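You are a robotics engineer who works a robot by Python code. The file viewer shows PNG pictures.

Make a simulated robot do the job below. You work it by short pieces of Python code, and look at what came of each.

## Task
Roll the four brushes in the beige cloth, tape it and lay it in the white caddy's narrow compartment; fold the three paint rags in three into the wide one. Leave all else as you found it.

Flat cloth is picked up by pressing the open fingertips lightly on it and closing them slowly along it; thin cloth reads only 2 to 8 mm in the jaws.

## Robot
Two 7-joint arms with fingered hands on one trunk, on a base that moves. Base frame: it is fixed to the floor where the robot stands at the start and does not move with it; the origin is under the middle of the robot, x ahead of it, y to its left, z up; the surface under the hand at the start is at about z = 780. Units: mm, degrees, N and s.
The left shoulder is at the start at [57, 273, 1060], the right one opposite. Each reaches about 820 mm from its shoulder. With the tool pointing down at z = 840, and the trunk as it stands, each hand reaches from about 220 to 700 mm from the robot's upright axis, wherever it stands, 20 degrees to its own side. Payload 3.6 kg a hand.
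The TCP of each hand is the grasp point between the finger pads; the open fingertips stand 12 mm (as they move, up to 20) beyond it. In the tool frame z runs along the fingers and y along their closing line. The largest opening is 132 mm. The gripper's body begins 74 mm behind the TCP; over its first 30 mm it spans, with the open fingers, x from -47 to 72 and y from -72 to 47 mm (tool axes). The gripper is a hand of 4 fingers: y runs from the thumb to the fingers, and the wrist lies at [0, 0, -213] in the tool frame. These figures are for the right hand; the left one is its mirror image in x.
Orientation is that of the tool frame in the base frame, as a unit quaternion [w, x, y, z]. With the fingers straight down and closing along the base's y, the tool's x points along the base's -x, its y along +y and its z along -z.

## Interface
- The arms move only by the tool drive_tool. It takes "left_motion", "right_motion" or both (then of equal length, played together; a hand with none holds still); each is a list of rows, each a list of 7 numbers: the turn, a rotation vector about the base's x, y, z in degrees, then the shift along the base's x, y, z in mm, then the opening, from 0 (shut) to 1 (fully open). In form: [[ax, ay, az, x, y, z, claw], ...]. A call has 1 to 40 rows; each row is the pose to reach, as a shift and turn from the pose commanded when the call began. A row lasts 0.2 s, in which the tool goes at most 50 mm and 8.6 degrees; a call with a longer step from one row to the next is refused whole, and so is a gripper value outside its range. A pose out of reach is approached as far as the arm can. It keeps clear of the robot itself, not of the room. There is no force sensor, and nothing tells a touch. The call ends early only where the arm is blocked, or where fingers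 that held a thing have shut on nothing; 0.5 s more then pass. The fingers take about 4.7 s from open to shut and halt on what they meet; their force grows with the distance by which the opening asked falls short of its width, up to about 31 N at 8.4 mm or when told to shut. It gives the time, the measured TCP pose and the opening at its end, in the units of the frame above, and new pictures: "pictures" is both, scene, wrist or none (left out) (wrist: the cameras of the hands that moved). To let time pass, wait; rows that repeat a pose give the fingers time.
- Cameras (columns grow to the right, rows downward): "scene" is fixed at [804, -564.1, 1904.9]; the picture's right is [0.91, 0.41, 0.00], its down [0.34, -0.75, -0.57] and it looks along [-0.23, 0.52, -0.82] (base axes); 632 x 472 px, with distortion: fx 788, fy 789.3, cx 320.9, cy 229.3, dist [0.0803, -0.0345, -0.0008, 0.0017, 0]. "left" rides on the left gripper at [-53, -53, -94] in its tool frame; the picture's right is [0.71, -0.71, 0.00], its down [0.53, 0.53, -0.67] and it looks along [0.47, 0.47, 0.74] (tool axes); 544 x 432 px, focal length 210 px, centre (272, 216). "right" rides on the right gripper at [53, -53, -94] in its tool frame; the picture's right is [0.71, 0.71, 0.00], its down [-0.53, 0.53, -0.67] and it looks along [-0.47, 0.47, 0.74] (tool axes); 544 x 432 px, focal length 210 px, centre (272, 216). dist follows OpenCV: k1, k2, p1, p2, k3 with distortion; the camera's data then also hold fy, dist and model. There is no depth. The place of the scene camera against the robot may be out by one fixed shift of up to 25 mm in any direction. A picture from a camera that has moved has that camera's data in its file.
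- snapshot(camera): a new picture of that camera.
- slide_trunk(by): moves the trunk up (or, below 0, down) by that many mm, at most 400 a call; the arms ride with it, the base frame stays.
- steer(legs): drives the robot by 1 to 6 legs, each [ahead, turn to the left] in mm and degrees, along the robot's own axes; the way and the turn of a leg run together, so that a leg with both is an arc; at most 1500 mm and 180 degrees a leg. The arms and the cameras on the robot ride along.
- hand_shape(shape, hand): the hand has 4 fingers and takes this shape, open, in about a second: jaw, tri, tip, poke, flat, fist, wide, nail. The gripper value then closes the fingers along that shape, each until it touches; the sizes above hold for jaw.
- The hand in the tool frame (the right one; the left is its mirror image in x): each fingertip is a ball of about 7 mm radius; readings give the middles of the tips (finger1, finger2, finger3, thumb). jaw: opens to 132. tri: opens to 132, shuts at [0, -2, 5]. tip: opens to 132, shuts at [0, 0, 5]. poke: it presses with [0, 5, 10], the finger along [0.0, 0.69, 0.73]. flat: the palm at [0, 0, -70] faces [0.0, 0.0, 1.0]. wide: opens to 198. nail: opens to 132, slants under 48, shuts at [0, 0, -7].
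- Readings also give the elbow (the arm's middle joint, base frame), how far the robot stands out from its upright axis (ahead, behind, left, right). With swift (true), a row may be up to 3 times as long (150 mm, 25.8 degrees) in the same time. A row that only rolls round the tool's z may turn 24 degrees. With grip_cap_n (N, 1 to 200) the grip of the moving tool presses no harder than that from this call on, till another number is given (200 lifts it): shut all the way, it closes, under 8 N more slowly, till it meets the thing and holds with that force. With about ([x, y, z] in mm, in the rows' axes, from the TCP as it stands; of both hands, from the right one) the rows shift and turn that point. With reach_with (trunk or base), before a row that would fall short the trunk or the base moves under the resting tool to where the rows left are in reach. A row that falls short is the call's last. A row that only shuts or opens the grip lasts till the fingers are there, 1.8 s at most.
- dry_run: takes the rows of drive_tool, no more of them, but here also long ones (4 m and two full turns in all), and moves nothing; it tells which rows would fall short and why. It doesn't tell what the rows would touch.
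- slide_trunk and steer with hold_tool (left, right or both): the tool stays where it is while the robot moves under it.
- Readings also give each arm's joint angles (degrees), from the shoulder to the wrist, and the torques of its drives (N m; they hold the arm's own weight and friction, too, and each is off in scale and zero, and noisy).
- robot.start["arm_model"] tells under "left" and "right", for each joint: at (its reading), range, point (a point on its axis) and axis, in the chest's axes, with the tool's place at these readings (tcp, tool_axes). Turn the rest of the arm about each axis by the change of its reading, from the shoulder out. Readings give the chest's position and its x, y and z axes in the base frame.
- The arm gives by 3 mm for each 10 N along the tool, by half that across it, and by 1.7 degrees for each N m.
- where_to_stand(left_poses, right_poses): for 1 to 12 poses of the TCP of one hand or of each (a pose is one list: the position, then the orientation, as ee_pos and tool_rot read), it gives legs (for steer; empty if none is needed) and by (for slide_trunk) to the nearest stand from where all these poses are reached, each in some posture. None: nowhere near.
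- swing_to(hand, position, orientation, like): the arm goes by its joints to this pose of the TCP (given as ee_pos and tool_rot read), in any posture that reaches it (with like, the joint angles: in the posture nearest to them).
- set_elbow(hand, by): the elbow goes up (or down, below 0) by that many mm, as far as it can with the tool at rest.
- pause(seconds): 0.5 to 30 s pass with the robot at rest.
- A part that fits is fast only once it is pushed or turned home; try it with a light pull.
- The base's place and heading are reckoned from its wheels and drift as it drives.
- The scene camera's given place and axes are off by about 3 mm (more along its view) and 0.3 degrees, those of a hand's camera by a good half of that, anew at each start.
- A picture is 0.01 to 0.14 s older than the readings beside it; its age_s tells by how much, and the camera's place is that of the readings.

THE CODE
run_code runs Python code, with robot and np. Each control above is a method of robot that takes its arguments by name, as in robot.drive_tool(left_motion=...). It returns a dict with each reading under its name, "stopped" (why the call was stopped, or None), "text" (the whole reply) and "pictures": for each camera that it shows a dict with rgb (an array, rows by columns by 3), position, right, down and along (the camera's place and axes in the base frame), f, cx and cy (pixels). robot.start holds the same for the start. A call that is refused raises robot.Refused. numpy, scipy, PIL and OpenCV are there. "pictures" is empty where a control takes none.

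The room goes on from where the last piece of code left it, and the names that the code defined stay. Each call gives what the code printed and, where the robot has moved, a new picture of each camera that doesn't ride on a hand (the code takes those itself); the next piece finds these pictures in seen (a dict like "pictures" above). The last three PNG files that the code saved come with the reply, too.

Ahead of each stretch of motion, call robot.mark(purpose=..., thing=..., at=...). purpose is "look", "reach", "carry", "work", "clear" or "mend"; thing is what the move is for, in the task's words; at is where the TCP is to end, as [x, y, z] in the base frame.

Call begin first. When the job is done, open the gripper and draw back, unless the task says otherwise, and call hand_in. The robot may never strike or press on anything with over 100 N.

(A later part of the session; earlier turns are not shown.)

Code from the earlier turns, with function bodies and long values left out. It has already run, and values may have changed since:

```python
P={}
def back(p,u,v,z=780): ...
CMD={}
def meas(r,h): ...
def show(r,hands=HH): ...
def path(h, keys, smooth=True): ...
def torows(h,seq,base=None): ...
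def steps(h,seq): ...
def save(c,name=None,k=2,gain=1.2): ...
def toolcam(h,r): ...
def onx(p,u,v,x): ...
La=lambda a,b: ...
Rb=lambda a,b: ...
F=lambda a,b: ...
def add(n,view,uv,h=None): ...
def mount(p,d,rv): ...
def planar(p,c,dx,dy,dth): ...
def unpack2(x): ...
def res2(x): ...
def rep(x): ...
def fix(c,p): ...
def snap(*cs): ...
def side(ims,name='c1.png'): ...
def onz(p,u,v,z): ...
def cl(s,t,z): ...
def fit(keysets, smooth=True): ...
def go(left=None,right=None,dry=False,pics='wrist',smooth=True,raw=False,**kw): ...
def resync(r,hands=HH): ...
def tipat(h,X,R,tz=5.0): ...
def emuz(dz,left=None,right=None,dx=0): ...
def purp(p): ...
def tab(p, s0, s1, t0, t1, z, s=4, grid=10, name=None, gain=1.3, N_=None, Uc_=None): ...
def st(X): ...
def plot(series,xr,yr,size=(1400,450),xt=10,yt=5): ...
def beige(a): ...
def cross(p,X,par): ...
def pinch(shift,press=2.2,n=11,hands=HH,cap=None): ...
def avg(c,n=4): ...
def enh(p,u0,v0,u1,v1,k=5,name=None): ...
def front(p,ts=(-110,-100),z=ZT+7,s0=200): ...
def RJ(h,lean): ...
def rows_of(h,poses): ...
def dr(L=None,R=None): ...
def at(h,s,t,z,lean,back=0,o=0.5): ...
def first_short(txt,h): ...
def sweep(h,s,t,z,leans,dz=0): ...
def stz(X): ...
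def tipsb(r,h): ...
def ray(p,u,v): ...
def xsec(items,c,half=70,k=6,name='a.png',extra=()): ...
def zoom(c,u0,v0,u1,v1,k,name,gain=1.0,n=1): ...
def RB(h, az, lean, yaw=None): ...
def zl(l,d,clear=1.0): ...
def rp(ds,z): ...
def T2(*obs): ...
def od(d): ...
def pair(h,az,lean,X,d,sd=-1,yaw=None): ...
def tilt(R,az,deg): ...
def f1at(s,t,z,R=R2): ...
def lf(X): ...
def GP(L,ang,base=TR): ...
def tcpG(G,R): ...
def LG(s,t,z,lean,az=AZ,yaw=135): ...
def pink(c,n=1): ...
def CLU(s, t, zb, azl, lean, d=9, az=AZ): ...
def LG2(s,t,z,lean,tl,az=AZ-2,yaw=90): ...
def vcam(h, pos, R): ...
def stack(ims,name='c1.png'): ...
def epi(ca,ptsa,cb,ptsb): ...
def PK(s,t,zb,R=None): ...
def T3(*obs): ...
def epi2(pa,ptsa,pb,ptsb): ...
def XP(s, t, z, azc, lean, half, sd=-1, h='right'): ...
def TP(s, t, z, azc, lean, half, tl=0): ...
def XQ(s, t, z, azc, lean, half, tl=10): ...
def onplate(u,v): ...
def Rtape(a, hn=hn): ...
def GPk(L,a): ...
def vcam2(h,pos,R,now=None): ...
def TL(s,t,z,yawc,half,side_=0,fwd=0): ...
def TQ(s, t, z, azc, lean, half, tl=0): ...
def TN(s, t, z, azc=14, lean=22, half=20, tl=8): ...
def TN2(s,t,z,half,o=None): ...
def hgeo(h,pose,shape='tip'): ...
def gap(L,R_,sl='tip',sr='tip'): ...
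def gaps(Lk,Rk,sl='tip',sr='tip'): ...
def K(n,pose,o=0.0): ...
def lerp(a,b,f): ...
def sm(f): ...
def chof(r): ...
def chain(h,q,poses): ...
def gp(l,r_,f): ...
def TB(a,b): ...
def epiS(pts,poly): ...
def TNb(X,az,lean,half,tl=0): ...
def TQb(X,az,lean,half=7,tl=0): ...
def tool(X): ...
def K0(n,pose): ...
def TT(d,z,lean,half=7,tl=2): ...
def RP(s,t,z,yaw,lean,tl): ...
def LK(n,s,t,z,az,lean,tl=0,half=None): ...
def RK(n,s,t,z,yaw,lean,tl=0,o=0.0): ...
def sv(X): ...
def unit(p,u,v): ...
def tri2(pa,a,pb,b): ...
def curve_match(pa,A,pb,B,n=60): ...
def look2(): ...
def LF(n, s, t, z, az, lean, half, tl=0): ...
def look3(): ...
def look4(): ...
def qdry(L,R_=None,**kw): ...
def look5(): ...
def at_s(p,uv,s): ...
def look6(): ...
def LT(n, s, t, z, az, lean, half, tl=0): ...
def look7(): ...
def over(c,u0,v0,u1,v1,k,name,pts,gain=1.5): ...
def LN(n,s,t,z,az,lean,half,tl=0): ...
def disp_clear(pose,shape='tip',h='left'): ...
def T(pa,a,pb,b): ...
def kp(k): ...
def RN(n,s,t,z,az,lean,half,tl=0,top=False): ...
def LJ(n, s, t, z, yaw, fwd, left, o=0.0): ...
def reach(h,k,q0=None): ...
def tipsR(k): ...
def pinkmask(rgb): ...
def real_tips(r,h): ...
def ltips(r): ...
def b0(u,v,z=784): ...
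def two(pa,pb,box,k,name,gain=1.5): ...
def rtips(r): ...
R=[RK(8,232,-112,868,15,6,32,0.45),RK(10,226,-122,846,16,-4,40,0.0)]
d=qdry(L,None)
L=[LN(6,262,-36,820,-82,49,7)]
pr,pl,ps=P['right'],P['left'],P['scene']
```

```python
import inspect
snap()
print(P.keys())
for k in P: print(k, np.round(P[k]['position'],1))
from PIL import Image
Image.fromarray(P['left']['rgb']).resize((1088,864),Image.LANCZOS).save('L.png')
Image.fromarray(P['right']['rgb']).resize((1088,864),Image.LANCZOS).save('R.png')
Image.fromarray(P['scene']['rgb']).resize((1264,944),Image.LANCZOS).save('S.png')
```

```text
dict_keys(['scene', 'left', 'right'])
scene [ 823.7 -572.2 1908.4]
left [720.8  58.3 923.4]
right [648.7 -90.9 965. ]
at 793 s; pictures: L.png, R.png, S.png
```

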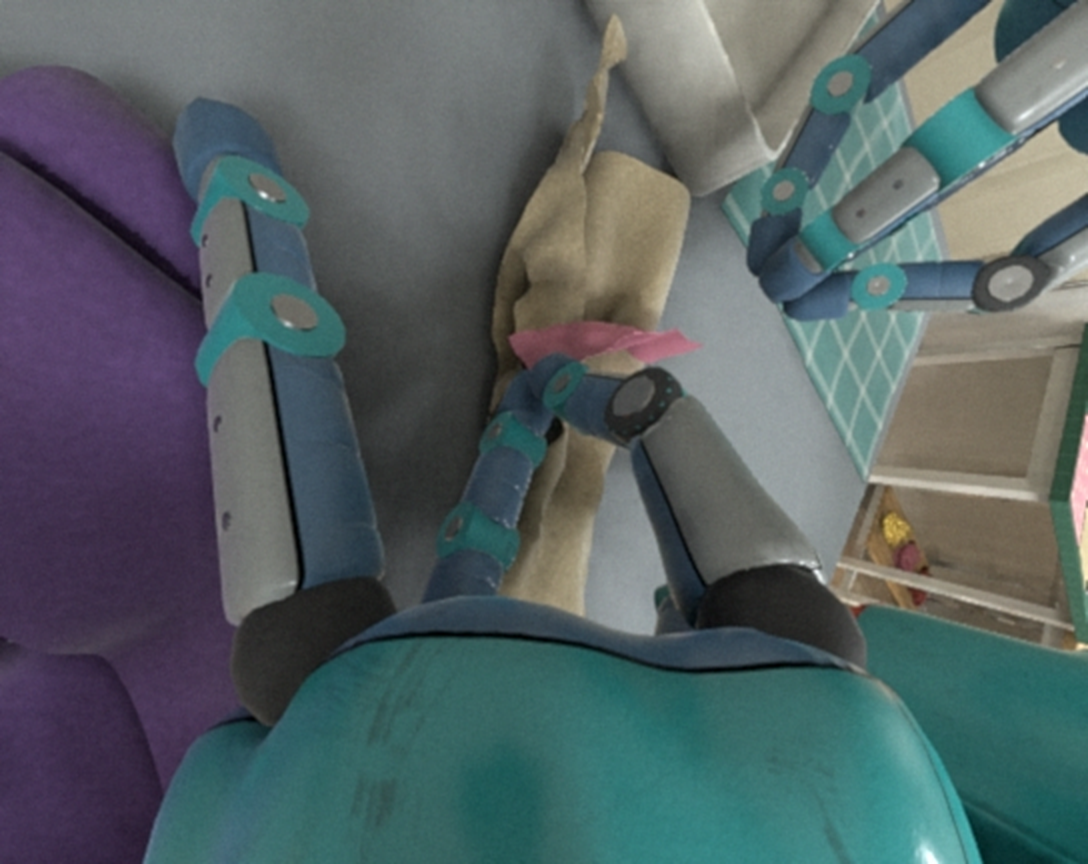

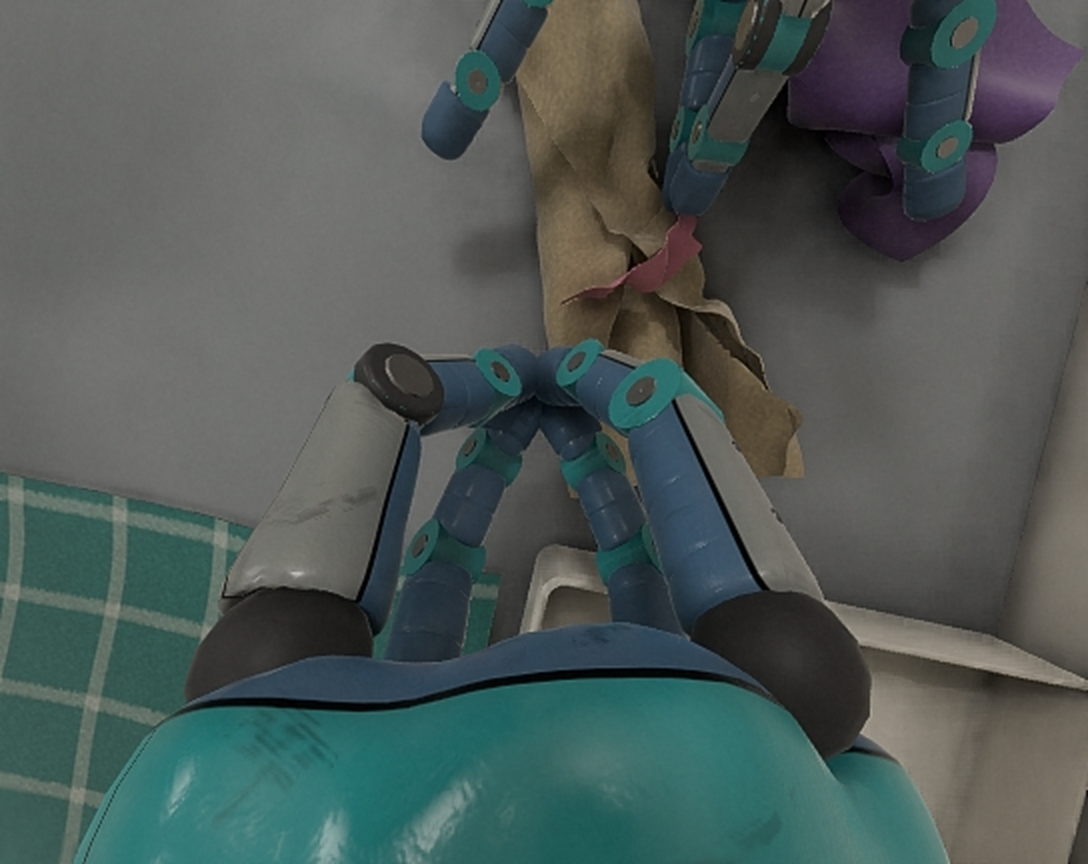

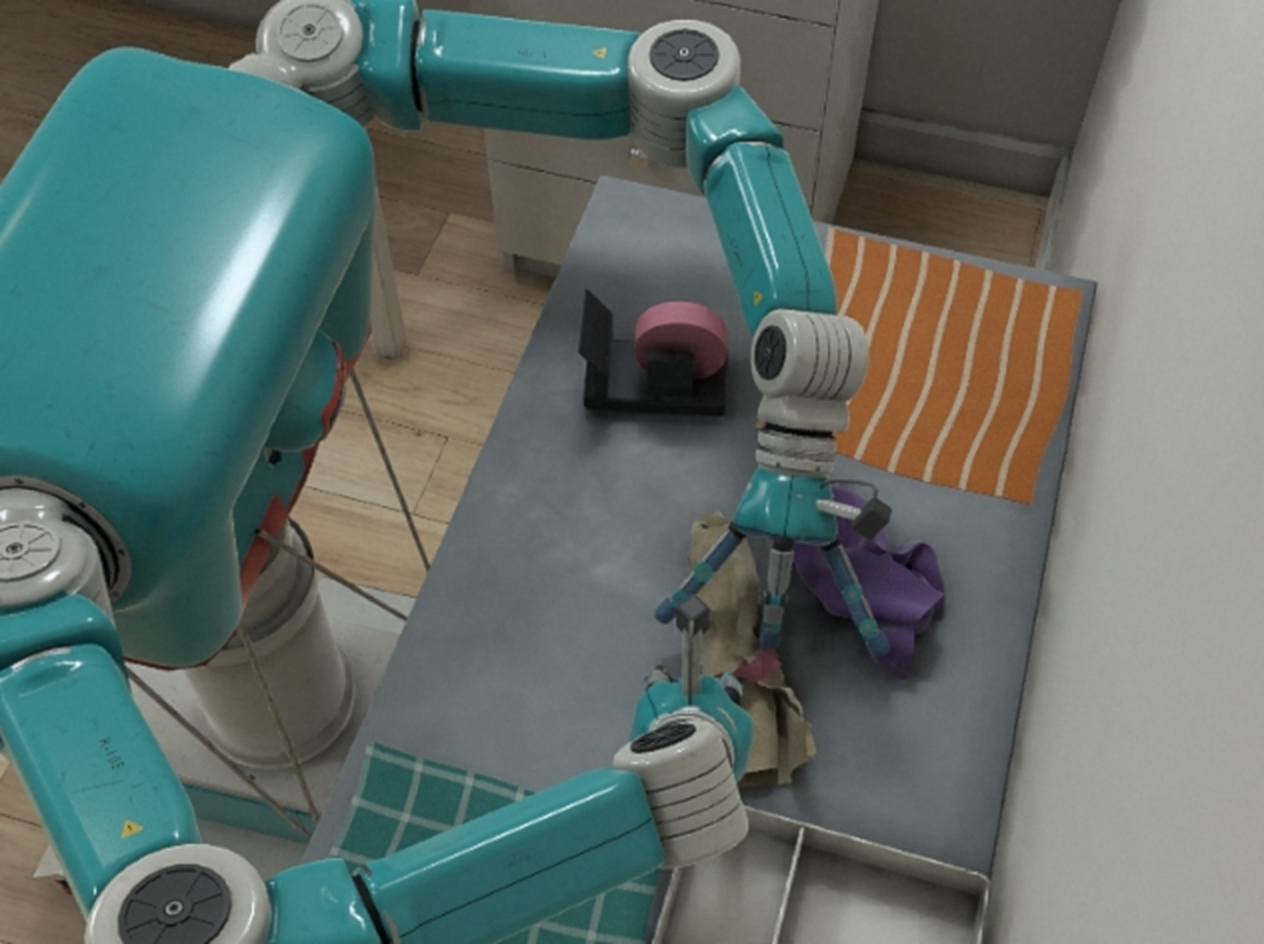

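```python
zoom('right',240,80,420,260,6,'Rz.png',1.6,4)
zoom('left',220,0,380,220,5,'Lz.png',1.5,4)
zoom('scene',330,240,440,410,6,'Sz.png',1.4,4)
```

```text
at 793 s; pictures: Rz.png, Lz.png, Sz.png
```

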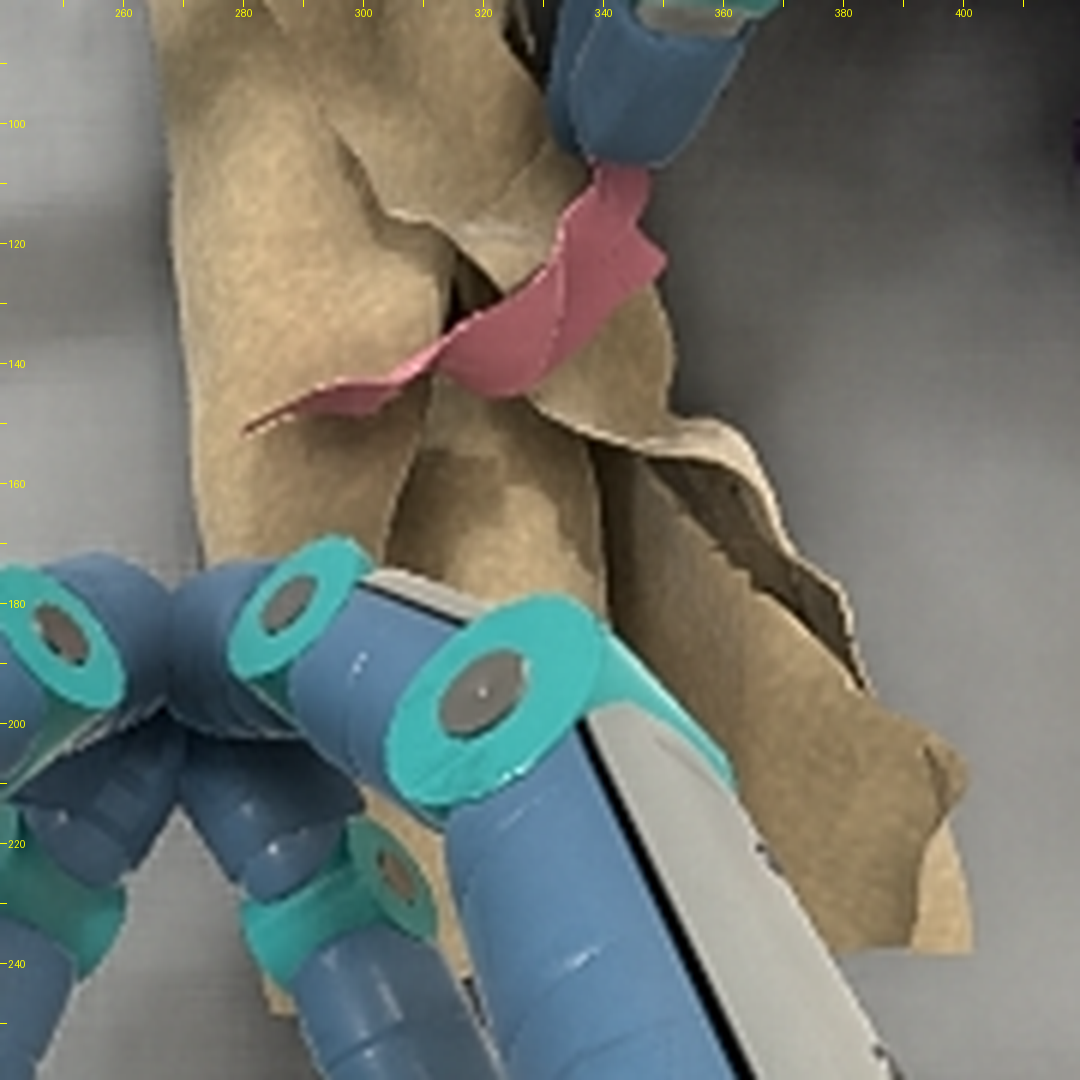

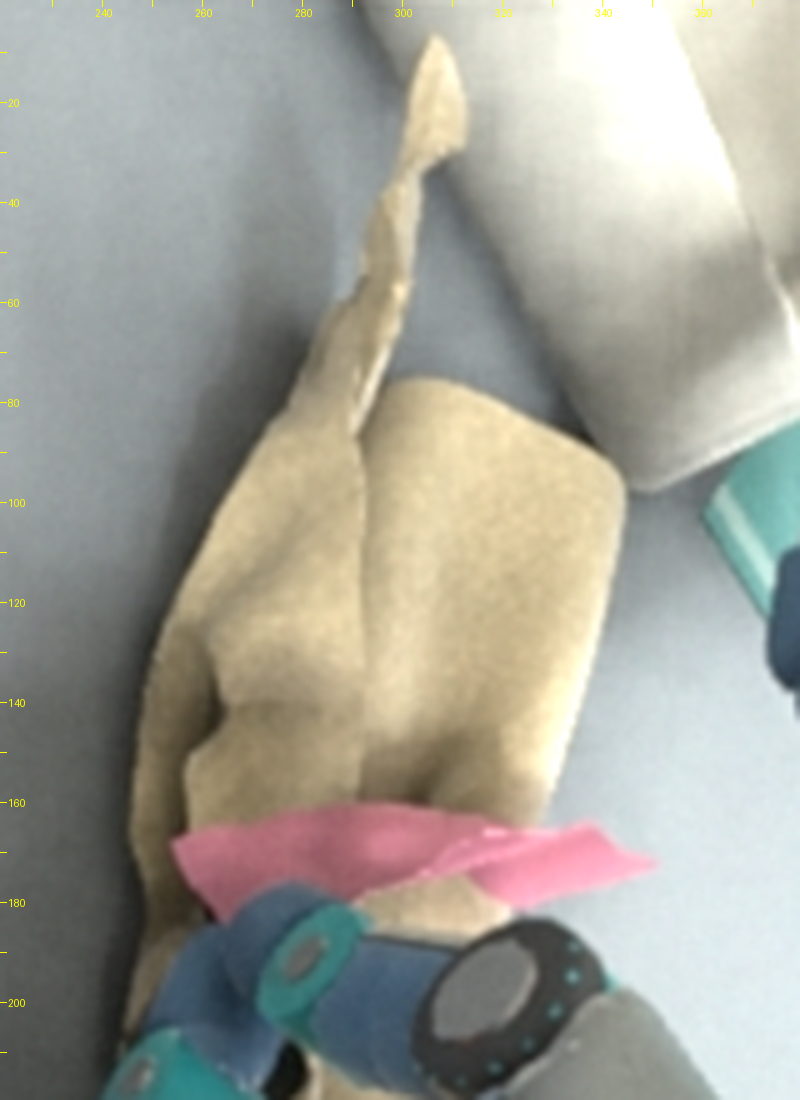

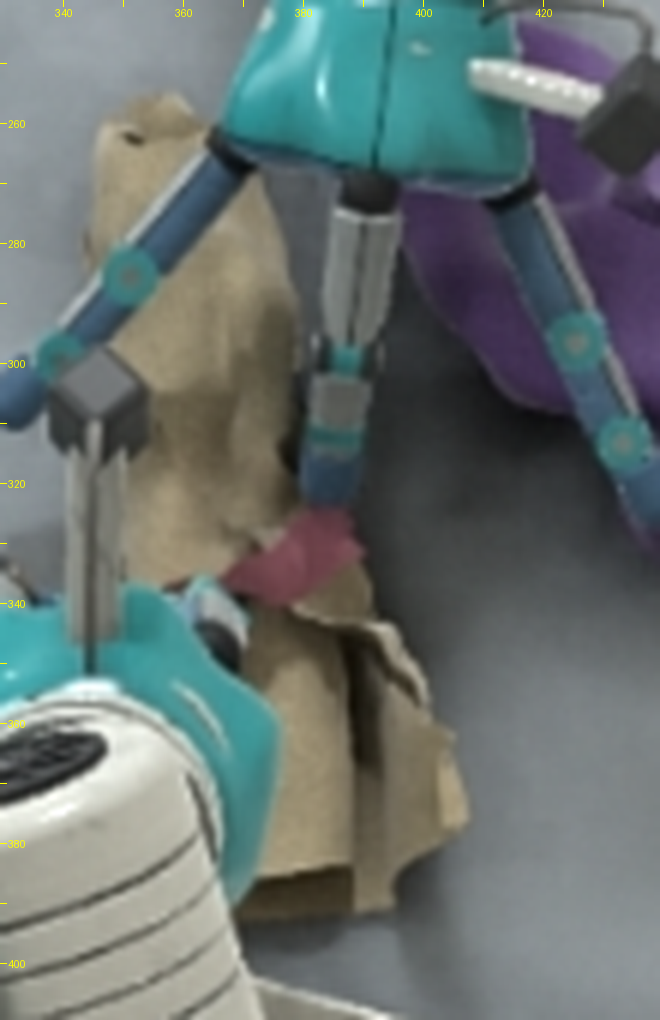

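```python
L_,R_,S_=P['left'],P['right'],P['scene']
print('tail corner',T(L_,(306.5,7),R_,(401,238)),T(L_,(306.5,7),S_,(407,376)),T(R_,(401,238),S_,(407,376)))
print('tape tip',T(L_,(350,172),R_,(280,152)))
print('tape 2nd',T(L_,(338,164.5),R_,(302,148)),T(L_,(338,164.5),R_,(292,146)))
print('tape far corner',T(L_,(254,168),R_,(350,123)),T(R_,(350,123),S_,(390.5,331)))
print('tape low edge',T(L_,(290,160),R_,(325,145.5)),T(R_,(323,145.5),S_,(376,340)))
print('hem pts',T(R_,(358,151),S_,(393,343.5)),T(R_,(379,178),S_,(400,355)),T(R_,(400,208),S_,(405,362)), T(R_,(328,146),S_,(378,340.5)))
print('roll right end', [np.round(sv(back(S_,u,v,798))) for u,v in ((372,385),(387,383))],[np.round(sv(back(S_,u,v,786))) for u,v in ((372,392),(394,391))])
print('near flank',[np.round(sv(back(R_,u,v,792))) for u,v in ((265,80),(268,110),(270,140),(273,172),(283,246))])
print('ridge',[np.round(sv(back(R_,u,v,802))) for u,v in ((314,122),(312,145),(304,172),(337,152),(340,180))])
print(np.round(sv(CMD['left'][0]),1),np.round(sv(CMD['right'][0]),1))
```

```text
tail corner (array([ 320. , -126.6,  828.1]), np.float64(3.5)) (array([ 320.7, -125.5,  830.1]), np.float64(1.1)) (array([ 319.5, -125.2,  827. ]), np.float64(2.2))
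tape tip (array([226.8, -90.7, 825.3]), np.float64(4.0))
tape 2nd (array([239.9, -84.5, 825.9]), np.float64(3.3)) (array([235.8, -85.7, 823.7]), np.float64(8.9))
tape far corner (array([275.6, -48.2, 799.9]), np.float64(3.9)) (array([276.6, -42.4, 792. ]), np.float64(1.6))
tape low edge (array([260.1, -71.5, 803.5]), np.float64(4.7)) (array([258.7, -67. , 796.4]), np.float64(2.5))
hem pts (array([286. , -65.9, 799.6]), np.float64(1.3)) (array([301.6, -86.4, 811.1]), np.float64(0.4)) (array([ 311.6, -105.9,  830. ]), np.float64(2.4)) (array([262.2, -67.2, 797.8]), np.float64(1.7))
roll right end [array([ 273., -140.,  798.]), array([ 294., -131.,  798.])] [array([ 275., -146.,  786.]), array([ 306., -135.,  786.])]
near flank [array([201., -28., 792.]), array([209., -50., 792.]), array([216., -73., 792.]), array([224., -98., 792.]), array([ 246., -155.,  792.])]
ridge [array([246., -55., 802.]), array([248., -72., 802.]), array([247., -94., 802.]), array([269., -72., 802.]), array([276., -93., 802.])]
[261.5 -32.3 823.3] [ 226. -122.  846.]
at 793 s; pictures: none, as the robot has not moved
```

```python
k1=LN(3,254,-38,819,-82,49,7); k2=LN(3,245,-38,817,-82,49,7)
print(gap(kp(k2),CMD['right'],'tip','jaw')[0], disp_clear(kp(k2)))
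t=qdry([k1,k2],None); print(t[:80])
if t.startswith('every'):
    robot.mark(purpose='work',thing='tape on the rolled cloth',at=[float(x) for x in k2[1]])
    r=go([k1,k2],None,pics='none')
    robot.pause(seconds=0.5)
    snap()
    zoom('right',240,60,420,240,6,'Rz.png',1.6,4)
    zoom('left',200,0,400,220,5,'Lz.png',1.5,4)
    zoom('scene',330,240,440,410,6,'Sz.png',1.4,4)
```

```text
58.7 (np.float64(53.0), np.float64(18.7))
every row is in reach
left fingertips at the last pose, as now bent (base frame)
t 794.4 stopped None
left pos [661.5   5.  819.3] d [ 0.7  0.5 -1. ] rot err [-0.1  0.2  0.2] w 0.0 q [ 97.  33. -76.  80. -66.  41. -29.] tq [15.99, 4.38, 5.5, -0.52, 0.24, -0.48, 0.14]
   tips [[-83.0, -0.3, 0.9], [0.0, 4.1, 9.4], [82.7, 0.8, 0.9], [-0.2, -2.8, 6.2]]
at 795 s; pictures: scene, Rz.png, Lz.png, Sz.png
```

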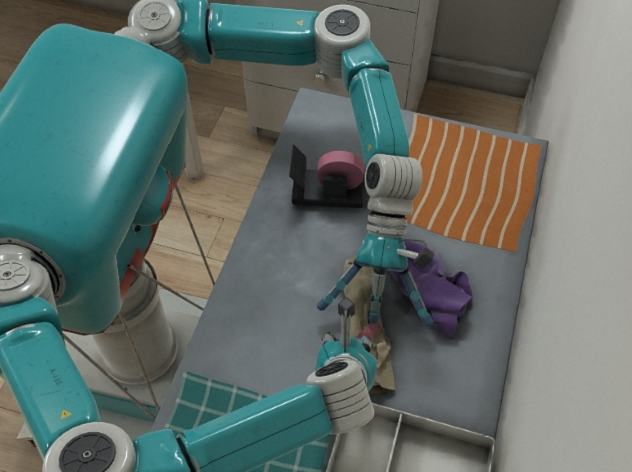

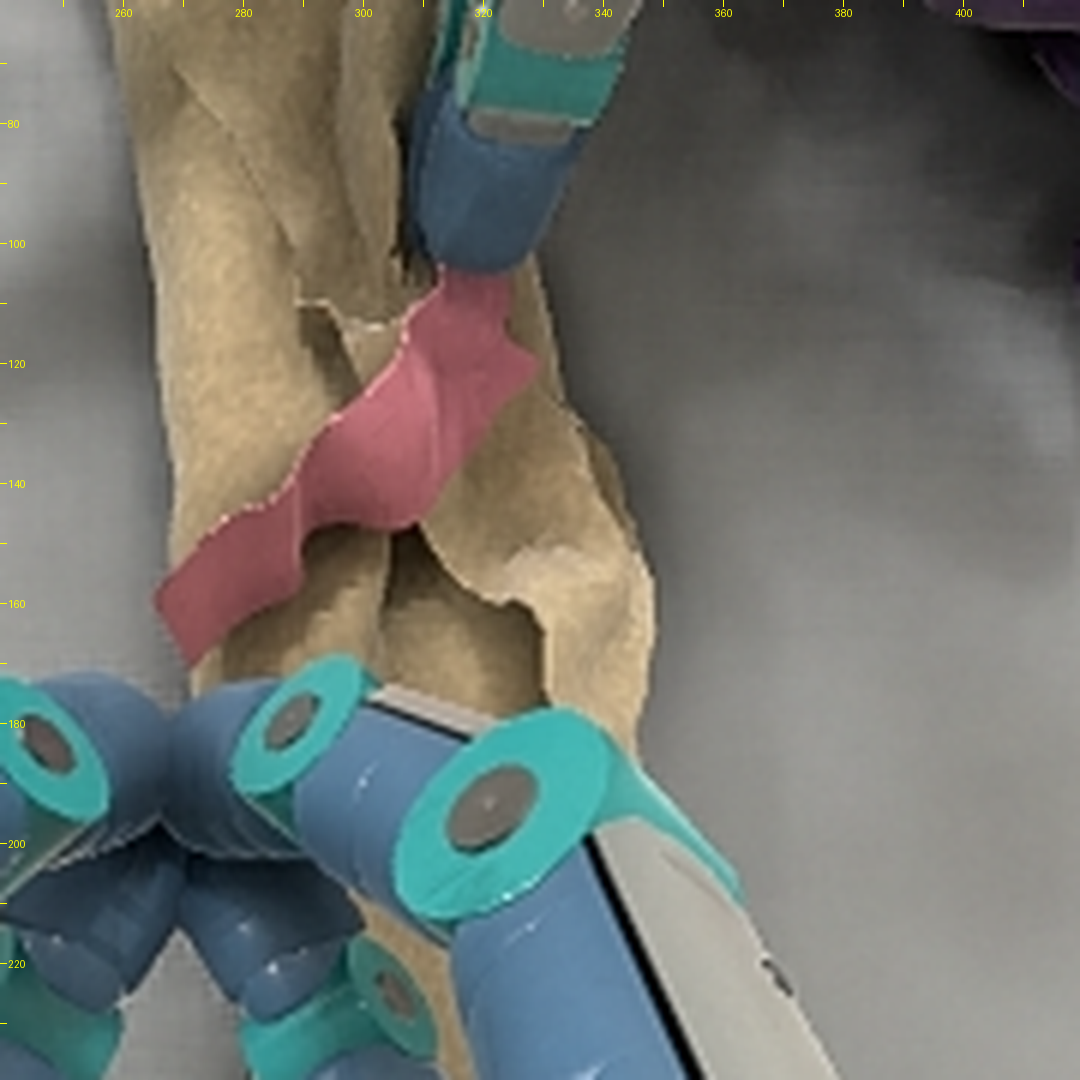

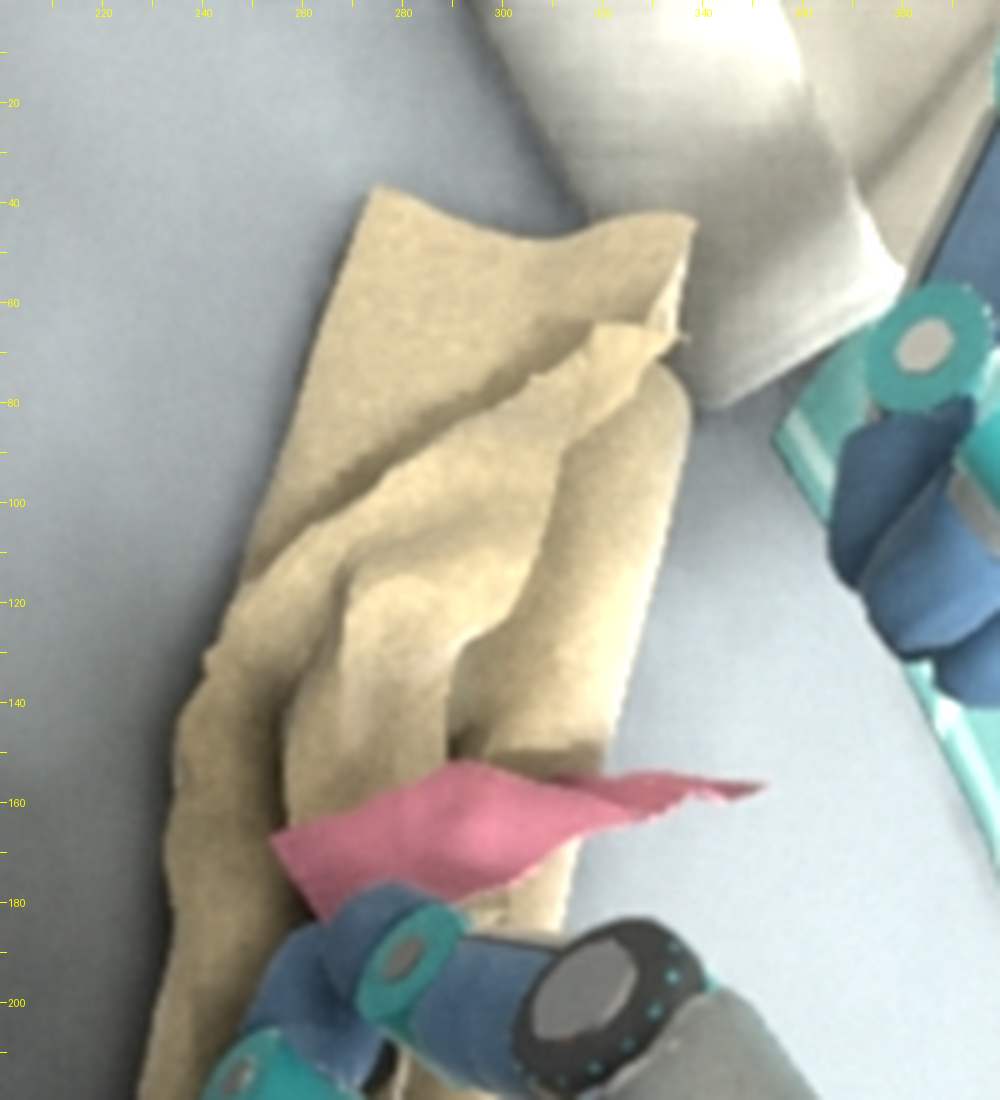

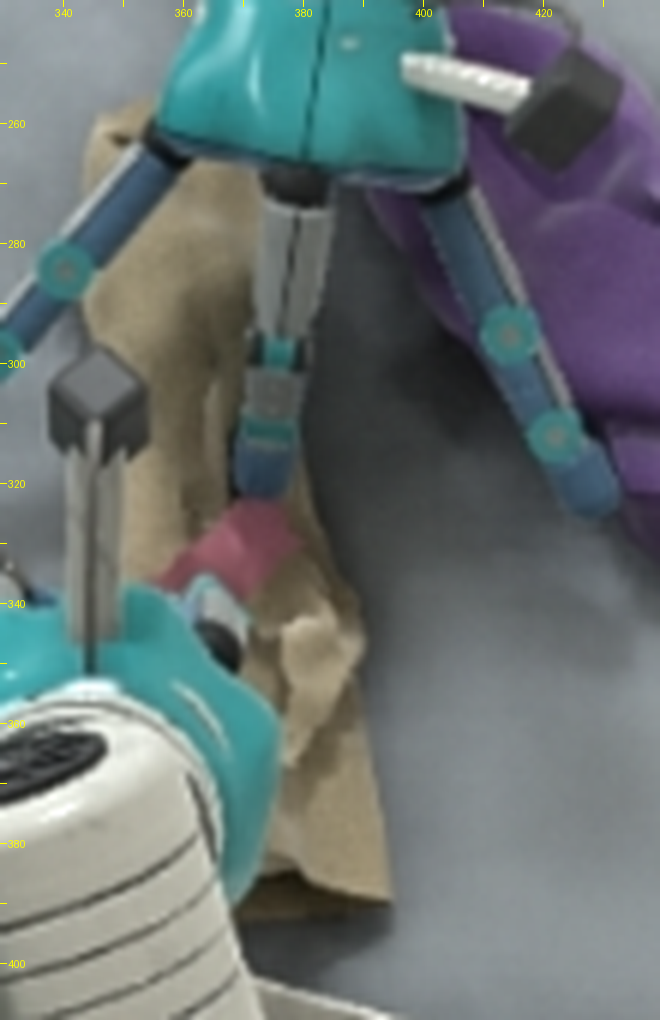

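```python
L_,R_,S_=P['left'],P['right'],P['scene']
print('A',T(L_,(253.5,167),R_,(329,120)),T(R_,(329,120),S_,(380,329.5)))
print('low edge/hem',T(L_,(290,151.5),R_,(308,147)))
for a in ((353,156.5),(333,154),(338,157),(348,159)):
    for b in ((265,159),(271,171),(289,156),(277,145)):
        X,e=T(L_,a,R_,b)
        if e<7: print(a,b,X,e)
for z in (800,810,820):
    print(z,[np.round(sv(back(R_,u,v,z)))[:2] for u,v in ((265,159),(271,171),(289,156),(277,145),(288,140),(296,128),(306,120))])
print('near flank',[np.round(sv(back(R_,u,v,792))) for u,v in ((262,80),(265,110),(268,140),(272,172))],[np.round(sv(back(L_,u,v,792))) for u,v in ((312,180),(322,140),(332,105))])
print('hem',[np.round(sv(back(R_,u,v,803))) for u,v in ((269,71),(287,97),(289,110),(300,122),(310,147),(320,159),(329,162))])
print('far flank',[np.round(sv(back(R_,u,v,795))) for u,v in ((328,105),(334,128),(348,155),(345,185))],[np.round(sv(back(L_,u,v,792))) for u,v in ((228,215),(233,170),(240,130),(274,37))])
```

```text
A (array([259.5, -49.5, 798.5]), np.float64(4.5)) (array([259.9, -42.8, 788.3]), np.float64(1.5))
low edge/hem (array([247.9, -75.8, 803.4]), np.float64(5.2))
(353, 156.5) (265, 159) [218.5 -97.9 827.1] 4.2
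(353, 156.5) (271, 171) [ 220.6 -102.   824.7] 3.8
(353, 156.5) (289, 156) [228.5 -91.5 834.1] 5.5
(353, 156.5) (277, 145) [224.  -89.4 834.3] 4.4
(333, 154) (271, 171) [ 223.4 -101.   810.2] 2.6
(333, 154) (289, 156) [231.8 -89.8 821.8] 0.1
(338, 157) (271, 171) [ 222.  -100.8  813.6] 0.7
(338, 157) (289, 156) [230.3 -89.8 824.6] 2.8
(348, 159) (265, 159) [218.2 -96.9 823.2] 3.9
(348, 159) (271, 171) [ 220.3 -101.1  820.8] 4.4
(348, 159) (289, 156) [228.5 -90.5 830.7] 6.1
(348, 159) (277, 145) [223.9 -88.4 830.9] 4.1
800 [array([216., -91.]), array([222., -99.]), array([233., -84.]), array([222., -78.]), array([230., -72.]), array([234., -62.]), array([240., -54.])]
810 [array([216., -93.]), array([ 222., -100.]), array([233., -87.]), array([222., -81.]), array([229., -76.]), array([233., -66.]), array([238., -58.])]
820 [array([216., -95.]), array([ 222., -102.]), array([232., -89.]), array([222., -84.]), array([229., -79.]), array([232., -70.]), array([237., -63.])]
near flank [array([198., -29., 792.]), array([206., -51., 792.]), array([214., -74., 792.]), array([223., -98., 792.])] [array([216., -86., 792.]), array([ 230., -118.,  792.]), array([ 242., -150.,  792.])]
hem [array([204., -27., 803.]), array([221., -42., 803.]), array([225., -51., 803.]), array([235., -58., 803.]), array([247., -74., 803.]), array([257., -81., 803.]), array([264., -82., 803.])]
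far flank [array([255., -36., 795.]), array([264., -52., 795.]), array([280., -70., 795.]), array([284., -94., 795.])] [array([252., -17., 792.]), array([269., -41., 792.]), array([282., -64., 792.]), array([ 308., -134.,  792.])]
at 795 s; pictures: none, as the robot has not moved
```

```python
for (s,t) in ((234,-78),(226,-88),(243,-64)):
  for lean,tl in ((-5,15),(-5,25),(-5,35),(-15,25),(-15,35)):
    k=RK(1,s,t,808,16,lean,tl)
    tp=tipsR(k)
    print(s,t,lean,tl,'gap',gap(CMD['left'],kp(k),'tip','jaw')[0], np.round(np.array(tp),0).tolist())
```

```text
234 -78 -5 15 gap -1.1 [[238, -71, 805], [240, -80, 802], [231, -82, 802], [228, -73, 804]]
234 -78 -5 25 gap 5.9 [[237, -70, 806], [240, -79, 802], [230, -81, 801], [228, -73, 805]]
234 -78 -5 35 gap 10.1 [[237, -70, 807], [240, -78, 801], [230, -80, 801], [228, -72, 806]]
234 -78 -15 25 gap 8.2 [[238, -71, 807], [241, -79, 803], [231, -81, 800], [229, -72, 805]]
234 -78 -15 35 gap 12.2 [[238, -70, 808], [240, -78, 802], [231, -80, 800], [229, -72, 806]]
226 -88 -5 15 gap 6.5 [[230, -81, 805], [232, -90, 802], [223, -92, 802], [220, -83, 804]]
226 -88 -5 25 gap 15.0 [[229, -80, 806], [232, -89, 802], [222, -91, 801], [220, -83, 805]]
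226 -88 -5 35 gap 20.7 [[229, -80, 807], [232, -88, 801], [222, -90, 801], [220, -82, 806]]
226 -88 -15 25 gap 18.7 [[230, -81, 807], [233, -89, 803], [223, -91, 800], [221, -82, 805]]
226 -88 -15 35 gap 23.2 [[230, -80, 808], [232, -88, 802], [223, -90, 800], [221, -82, 806]]
243 -64 -5 15 gap -6.9 [[246, -57, 805], [249, -66, 802], [240, -68, 802], [237, -59, 804]]
243 -64 -5 25 gap -4.0 [[246, -56, 806], [249, -65, 802], [239, -67, 801], [237, -59, 805]]
243 -64 -5 35 gap -1.5 [[246, -56, 807], [249, -64, 801], [239, -66, 801], [237, -58, 806]]
243 -64 -15 25 gap -3.8 [[247, -57, 807], [250, -65, 803], [240, -67, 800], [238, -58, 805]]
243 -64 -15 35 gap -0.6 [[247, -56, 808], [249, -64, 802], [240, -66, 800], [238, -58, 806]]
at 795 s; pictures: none, as the robot has not moved
```

```python
ks=[RK(3,235,-86,843,16,-10,30),RK(2,234,-78,824,16,-10,28),RK(2,233,-76,812,16,-10,28),RK(2,233,-75.5,806.5,16,-10,28)]
print([gap(CMD['left'],kp(k),'tip','jaw')[0] for k in ks])
t=qdry(None,ks); print(t[:80])
if t.startswith('every'):
    robot.mark(purpose='work',thing='press the tape on the rolled cloth',at=[float(x) for x in ks[-1][1]])
    r=go(None,ks,pics='none')
    snap()
    zoom('right',200,80,400,260,5,'Rz.png',1.7,4)
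    zoom('left',200,20,400,220,5,'Lz.png',1.5,4)
```

```text
[21.0, 9.4, 6.8, 6.1]
every row is in reach
right fingertips at the last pose, as now bent (base frame
t 797.0 stopped None
right pos [654.5 -37.9 808. ] d [ 0.5 -0.1  1.5] rot err [0.2 0.2 0.1] w 3.1 q [108.  63. -96.  98. 124. -51.  80.] tq [14.66, 4.09, 3.7, -1.67, 0.08, 0.19, -0.03]
   tips [[5.4, 0.5, 3.9], [0.1, 6.5, 3.8], [-4.0, 0.0, 4.1], [-0.4, -6.6, 3.2]]
at 797 s; pictures: scene, Rz.png, Lz.png
```

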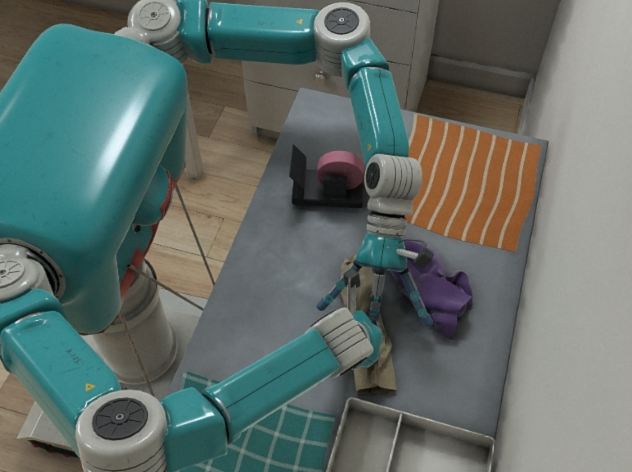

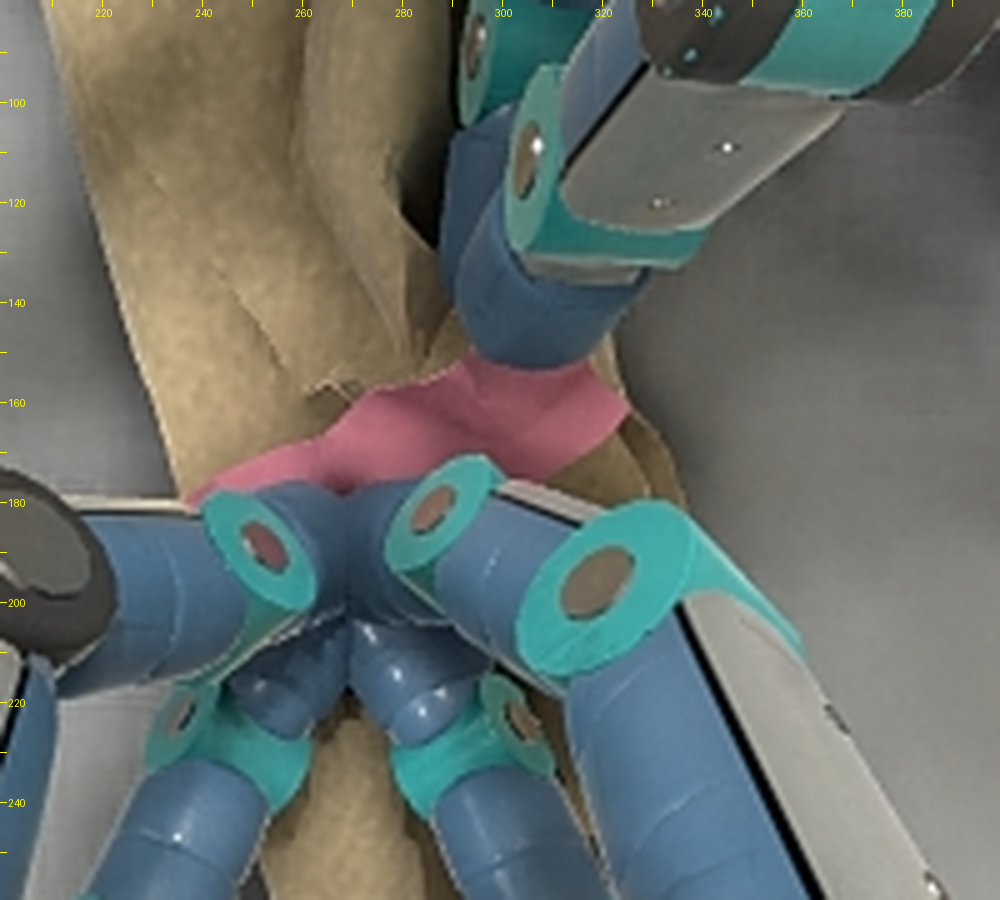

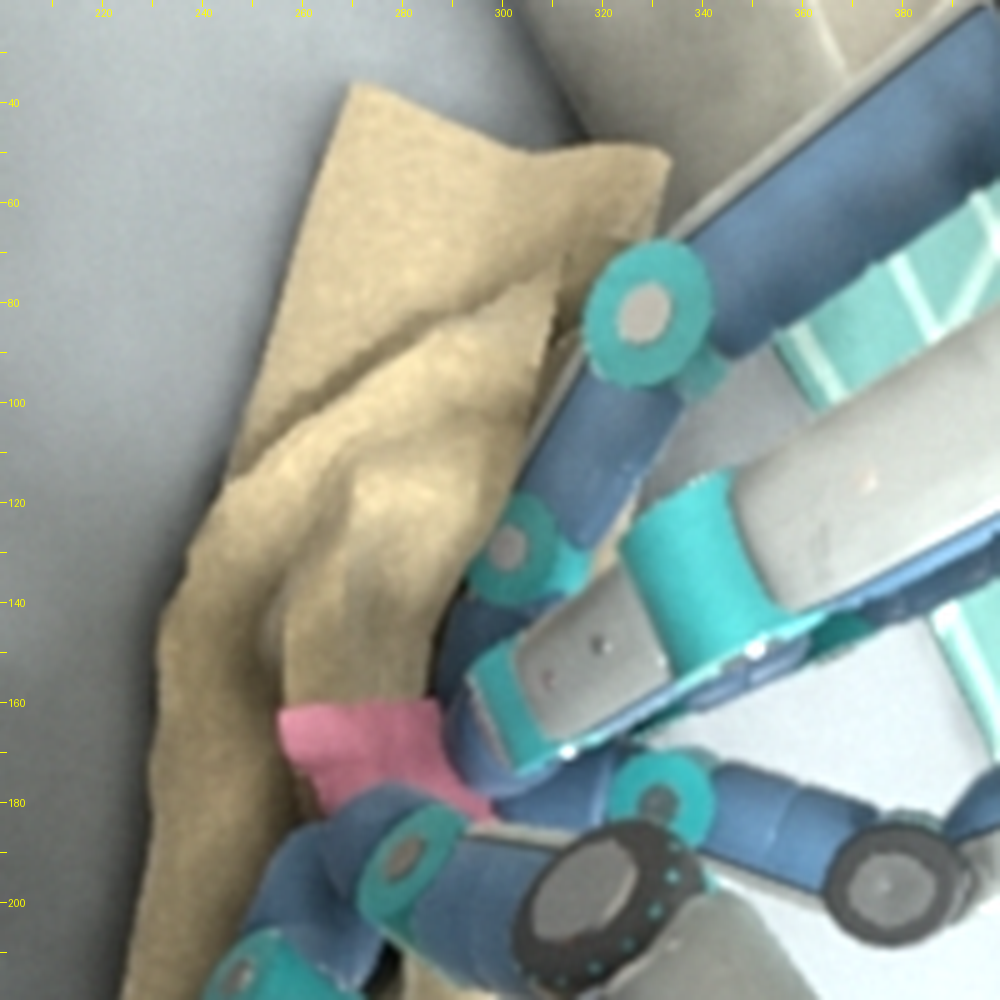

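```python
L_,R_,S_=P['left'],P['right'],P['scene']
for z in (796,802):
    print(z,[np.round(sv(back(R_,u,v,z)))[:2] for u,v in ((237,180),(250,172),(264,166),(273,158),(293,152),(326,161),(311,174))])
print('A',T(L_,(255.5,162),R_,(326,161)))
print('L edge',[np.round(sv(back(L_,u,v,799)))[:2] for u,v in ((255.5,162),(270,160),(286,159.5))])
print('hem',[np.round(sv(back(R_,u,v,799)))[:2] for u,v in ((228,113),(246,138),(257,155),(267,156),(272,158))],[np.round(sv(back(L_,u,v,802)))[:2] for u,v in ((286,147),(293,128),(303,108),(310,80))])
print('near flank',[np.round(sv(back(R_,u,v,791)))[:2] for u,v in ((210,85),(222,135),(236,178),(251,247))])
print([np.round(sv(x),1) for x in rtips(r)])
```

```text
796 [array([213., -69.]), array([219., -63.]), array([227., -58.]), array([231., -53.]), array([242., -47.]), array([264., -48.]), array([256., -57.])]
802 [array([213., -69.]), array([219., -63.]), array([226., -58.]), array([230., -53.]), array([241., -48.]), array([262., -48.]), array([254., -58.])]
A (array([262.4, -50. , 803.8]), np.float64(3.9))
L edge [array([262., -54.]), array([256., -63.]), array([247., -74.])]
hem [array([202., -35.]), array([214., -45.]), array([222., -53.]), array([227., -52.]), array([230., -53.])] [array([254., -78.]), array([258., -92.]), array([ 262., -110.]), array([ 272., -131.])]
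near flank [array([190., -22.]), array([200., -46.]), array([212., -68.]), array([ 229., -112.])]
[array([236.9, -70. , 806.9]), array([239.3, -76.7, 803.3]), array([231.6, -76.6, 802.7]), array([227.8, -71.4, 806.6])]
at 797 s; pictures: none, as the robot has not moved
```

```python
ks=[RK(1,233,-75.5,805,16,-10,28),RK(1,233,-75.5,805,16,-10,28),RK(2,229,-75,814,16,-10,28),RK(2,224,-75,808,16,-10,28),RK(1,224,-75,805,16,-10,28),RK(1,224,-75,805,16,-10,28)]
t=qdry(None,ks); print(t[:80])
if t.startswith('every'):
    robot.mark(purpose='work',thing='press the tape on the rolled cloth',at=[float(x) for x in ks[-1][1]])
    r=go(None,ks,pics='none',smooth=False)
    snap()
    zoom('right',200,80,400,260,5,'Rz.png',1.7,4)
    zoom('left',200,20,400,220,5,'Lz.png',1.5,4)
    print([np.round(sv(x),1) for x in rtips(r)])
for (s,t) in ((246,-62),(248,-64),(250,-62),(250,-65)):
  for lean,tl in ((-10,35),(-10,42),(0,35),(0,42)):
    k=RK(1,s,t,808,16,lean,tl)
    print(s,t,lean,tl,'gap',gap(CMD['left'],kp(k),'tip','jaw')[0],qdry(None,[k])[:5])
```

```text
every row is in reach
right fingertips at the last pose, as now bent (base frame
t 799.2 stopped None
right pos [645.4 -37.8 807.4] d [0.4 0.5 2.4] rot err [0.3 0.  0.1] w 2.0 q [108.  64. -96. 100. 123. -50.  82.] tq [13.35, 3.71, 2.99, -0.53, 0.02, -0.07, 0.04]
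   tips [[5.0, 0.6, 5.6], [0.8, 6.4, 4.9], [-3.9, 0.2, 4.5], [-0.9, -5.8, 4.0]]
[array([227.8, -68.4, 804.6]), array([230.6, -74.5, 802.1]), array([222.8, -75.3, 801.7]), array([219.2, -70.6, 804.8])]
246 -62 -10 35 gap -1.3 every
246 -62 -10 42 gap -0.0 every
246 -62 0 35 gap -1.7 every
246 -62 0 42 gap -0.5 every
248 -64 -10 35 gap 1.5 every
248 -64 -10 42 gap 2.7 every
248 -64 0 35 gap 1.1 every
248 -64 0 42 gap 2.2 every
250 -62 -10 35 gap 1.2 every
250 -62 -10 42 gap 2.3 every
250 -62 0 35 gap 1.1 every
250 -62 0 42 gap 2.0 every
250 -65 -10 35 gap 3.4 every
250 -65 -10 42 gap 4.6 every
250 -65 0 35 gap 3.2 every
250 -65 0 42 gap 4.1 every
at 800 s; pictures: scene, Rz.png, Lz.png
```

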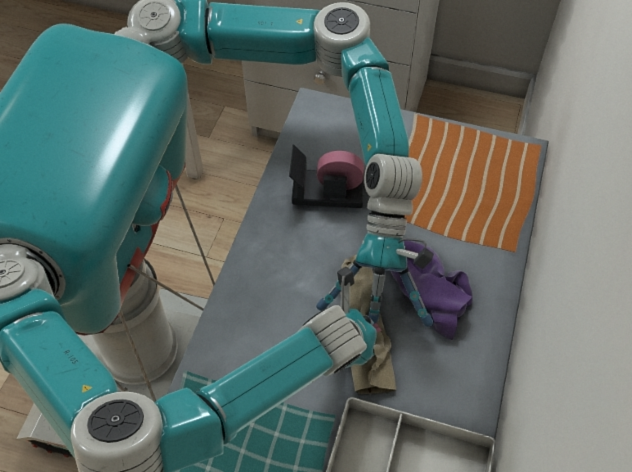

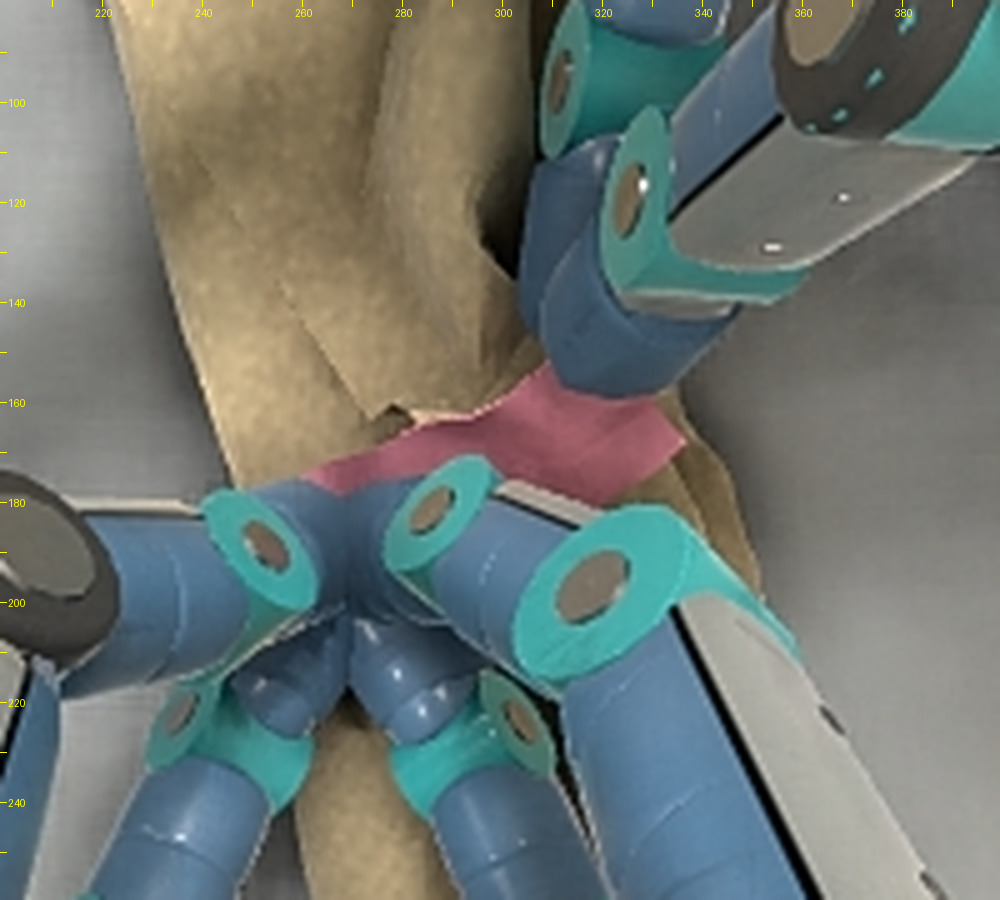

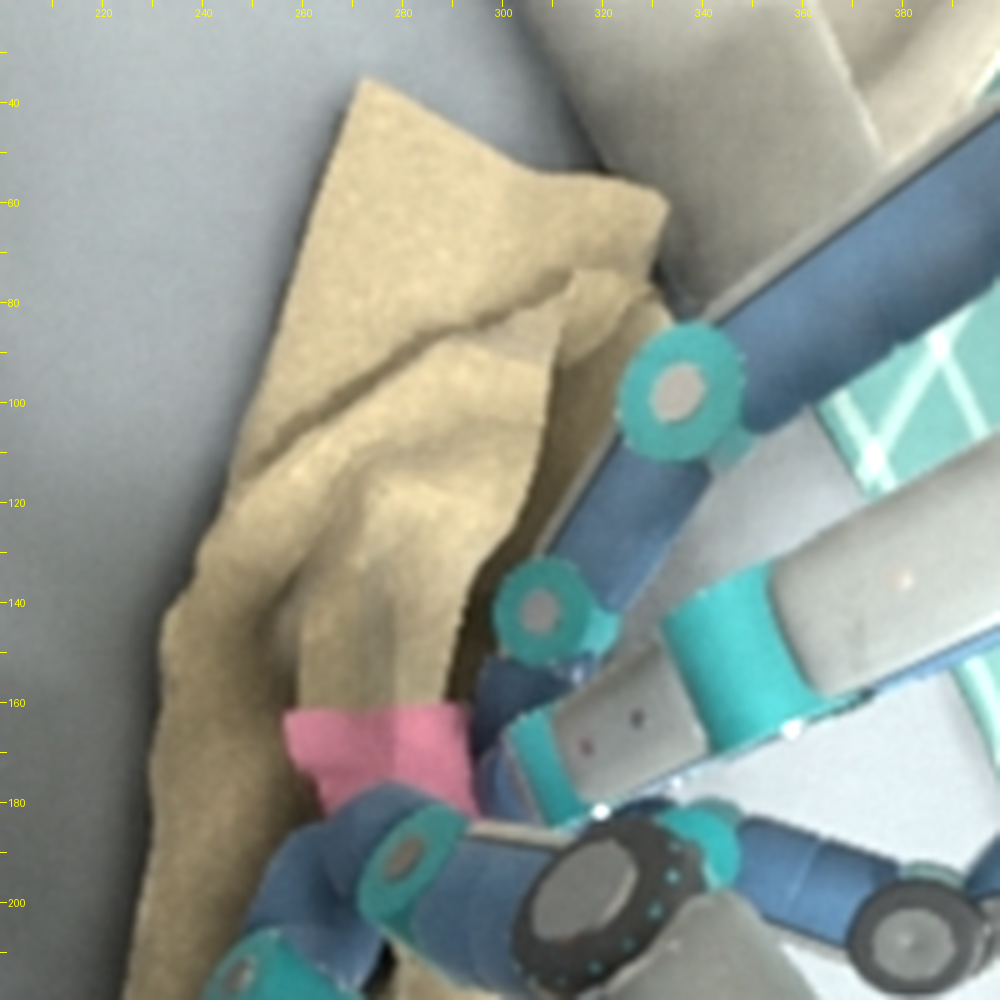

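```python
ks=[RK(2,226,-75,817,16,-10,30),RK(3,243,-65,820,16,-10,35),RK(2,245,-63,811,16,-10,35),RK(2,245,-63,806.5,16,-10,35)]
print([gap(CMD['left'],kp(k),'tip','jaw')[0] for k in ks])
t=qdry(None,ks); print(t[:80])
if t.startswith('every'):
    robot.mark(purpose='work',thing='press the tape on the rolled cloth',at=[float(x) for x in ks[-1][1]])
    r=go(None,ks,pics='none')
    snap()
    zoom('right',180,80,380,260,5,'Rz.png',1.7,4)
    zoom('left',200,20,400,220,5,'Lz.png',1.5,4)
    print([np.round(sv(x),1) for x in rtips(r)])
```

```text
[7.7, -0.1, -1.3, -0.9]
every row is in reach
right fingertips at the last pose, as now bent (base frame
t 802.0 stopped None
right pos [665.1 -24.  807.7] d [ 0.6 -0.   1.2] rot err [ 0.1 -0.2 -0.1] w 2.3 q [102.  62. -91.  94. 129. -50.  74.] tq [15.7, 4.6, 3.35, -0.93, 0.12, 0.01, 0.07]
   tips [[5.0, 0.6, 5.6], [0.8, 6.4, 4.9], [-3.9, 0.2, 4.5], [-0.2, -5.9, 3.0]]
[array([248.8, -56.6, 805.5]), array([251.5, -62.4, 802.2]), array([243.8, -63.1, 802. ]), array([240.5, -58.9, 807. ])]
at 802 s; pictures: scene, Rz.png, Lz.png
```

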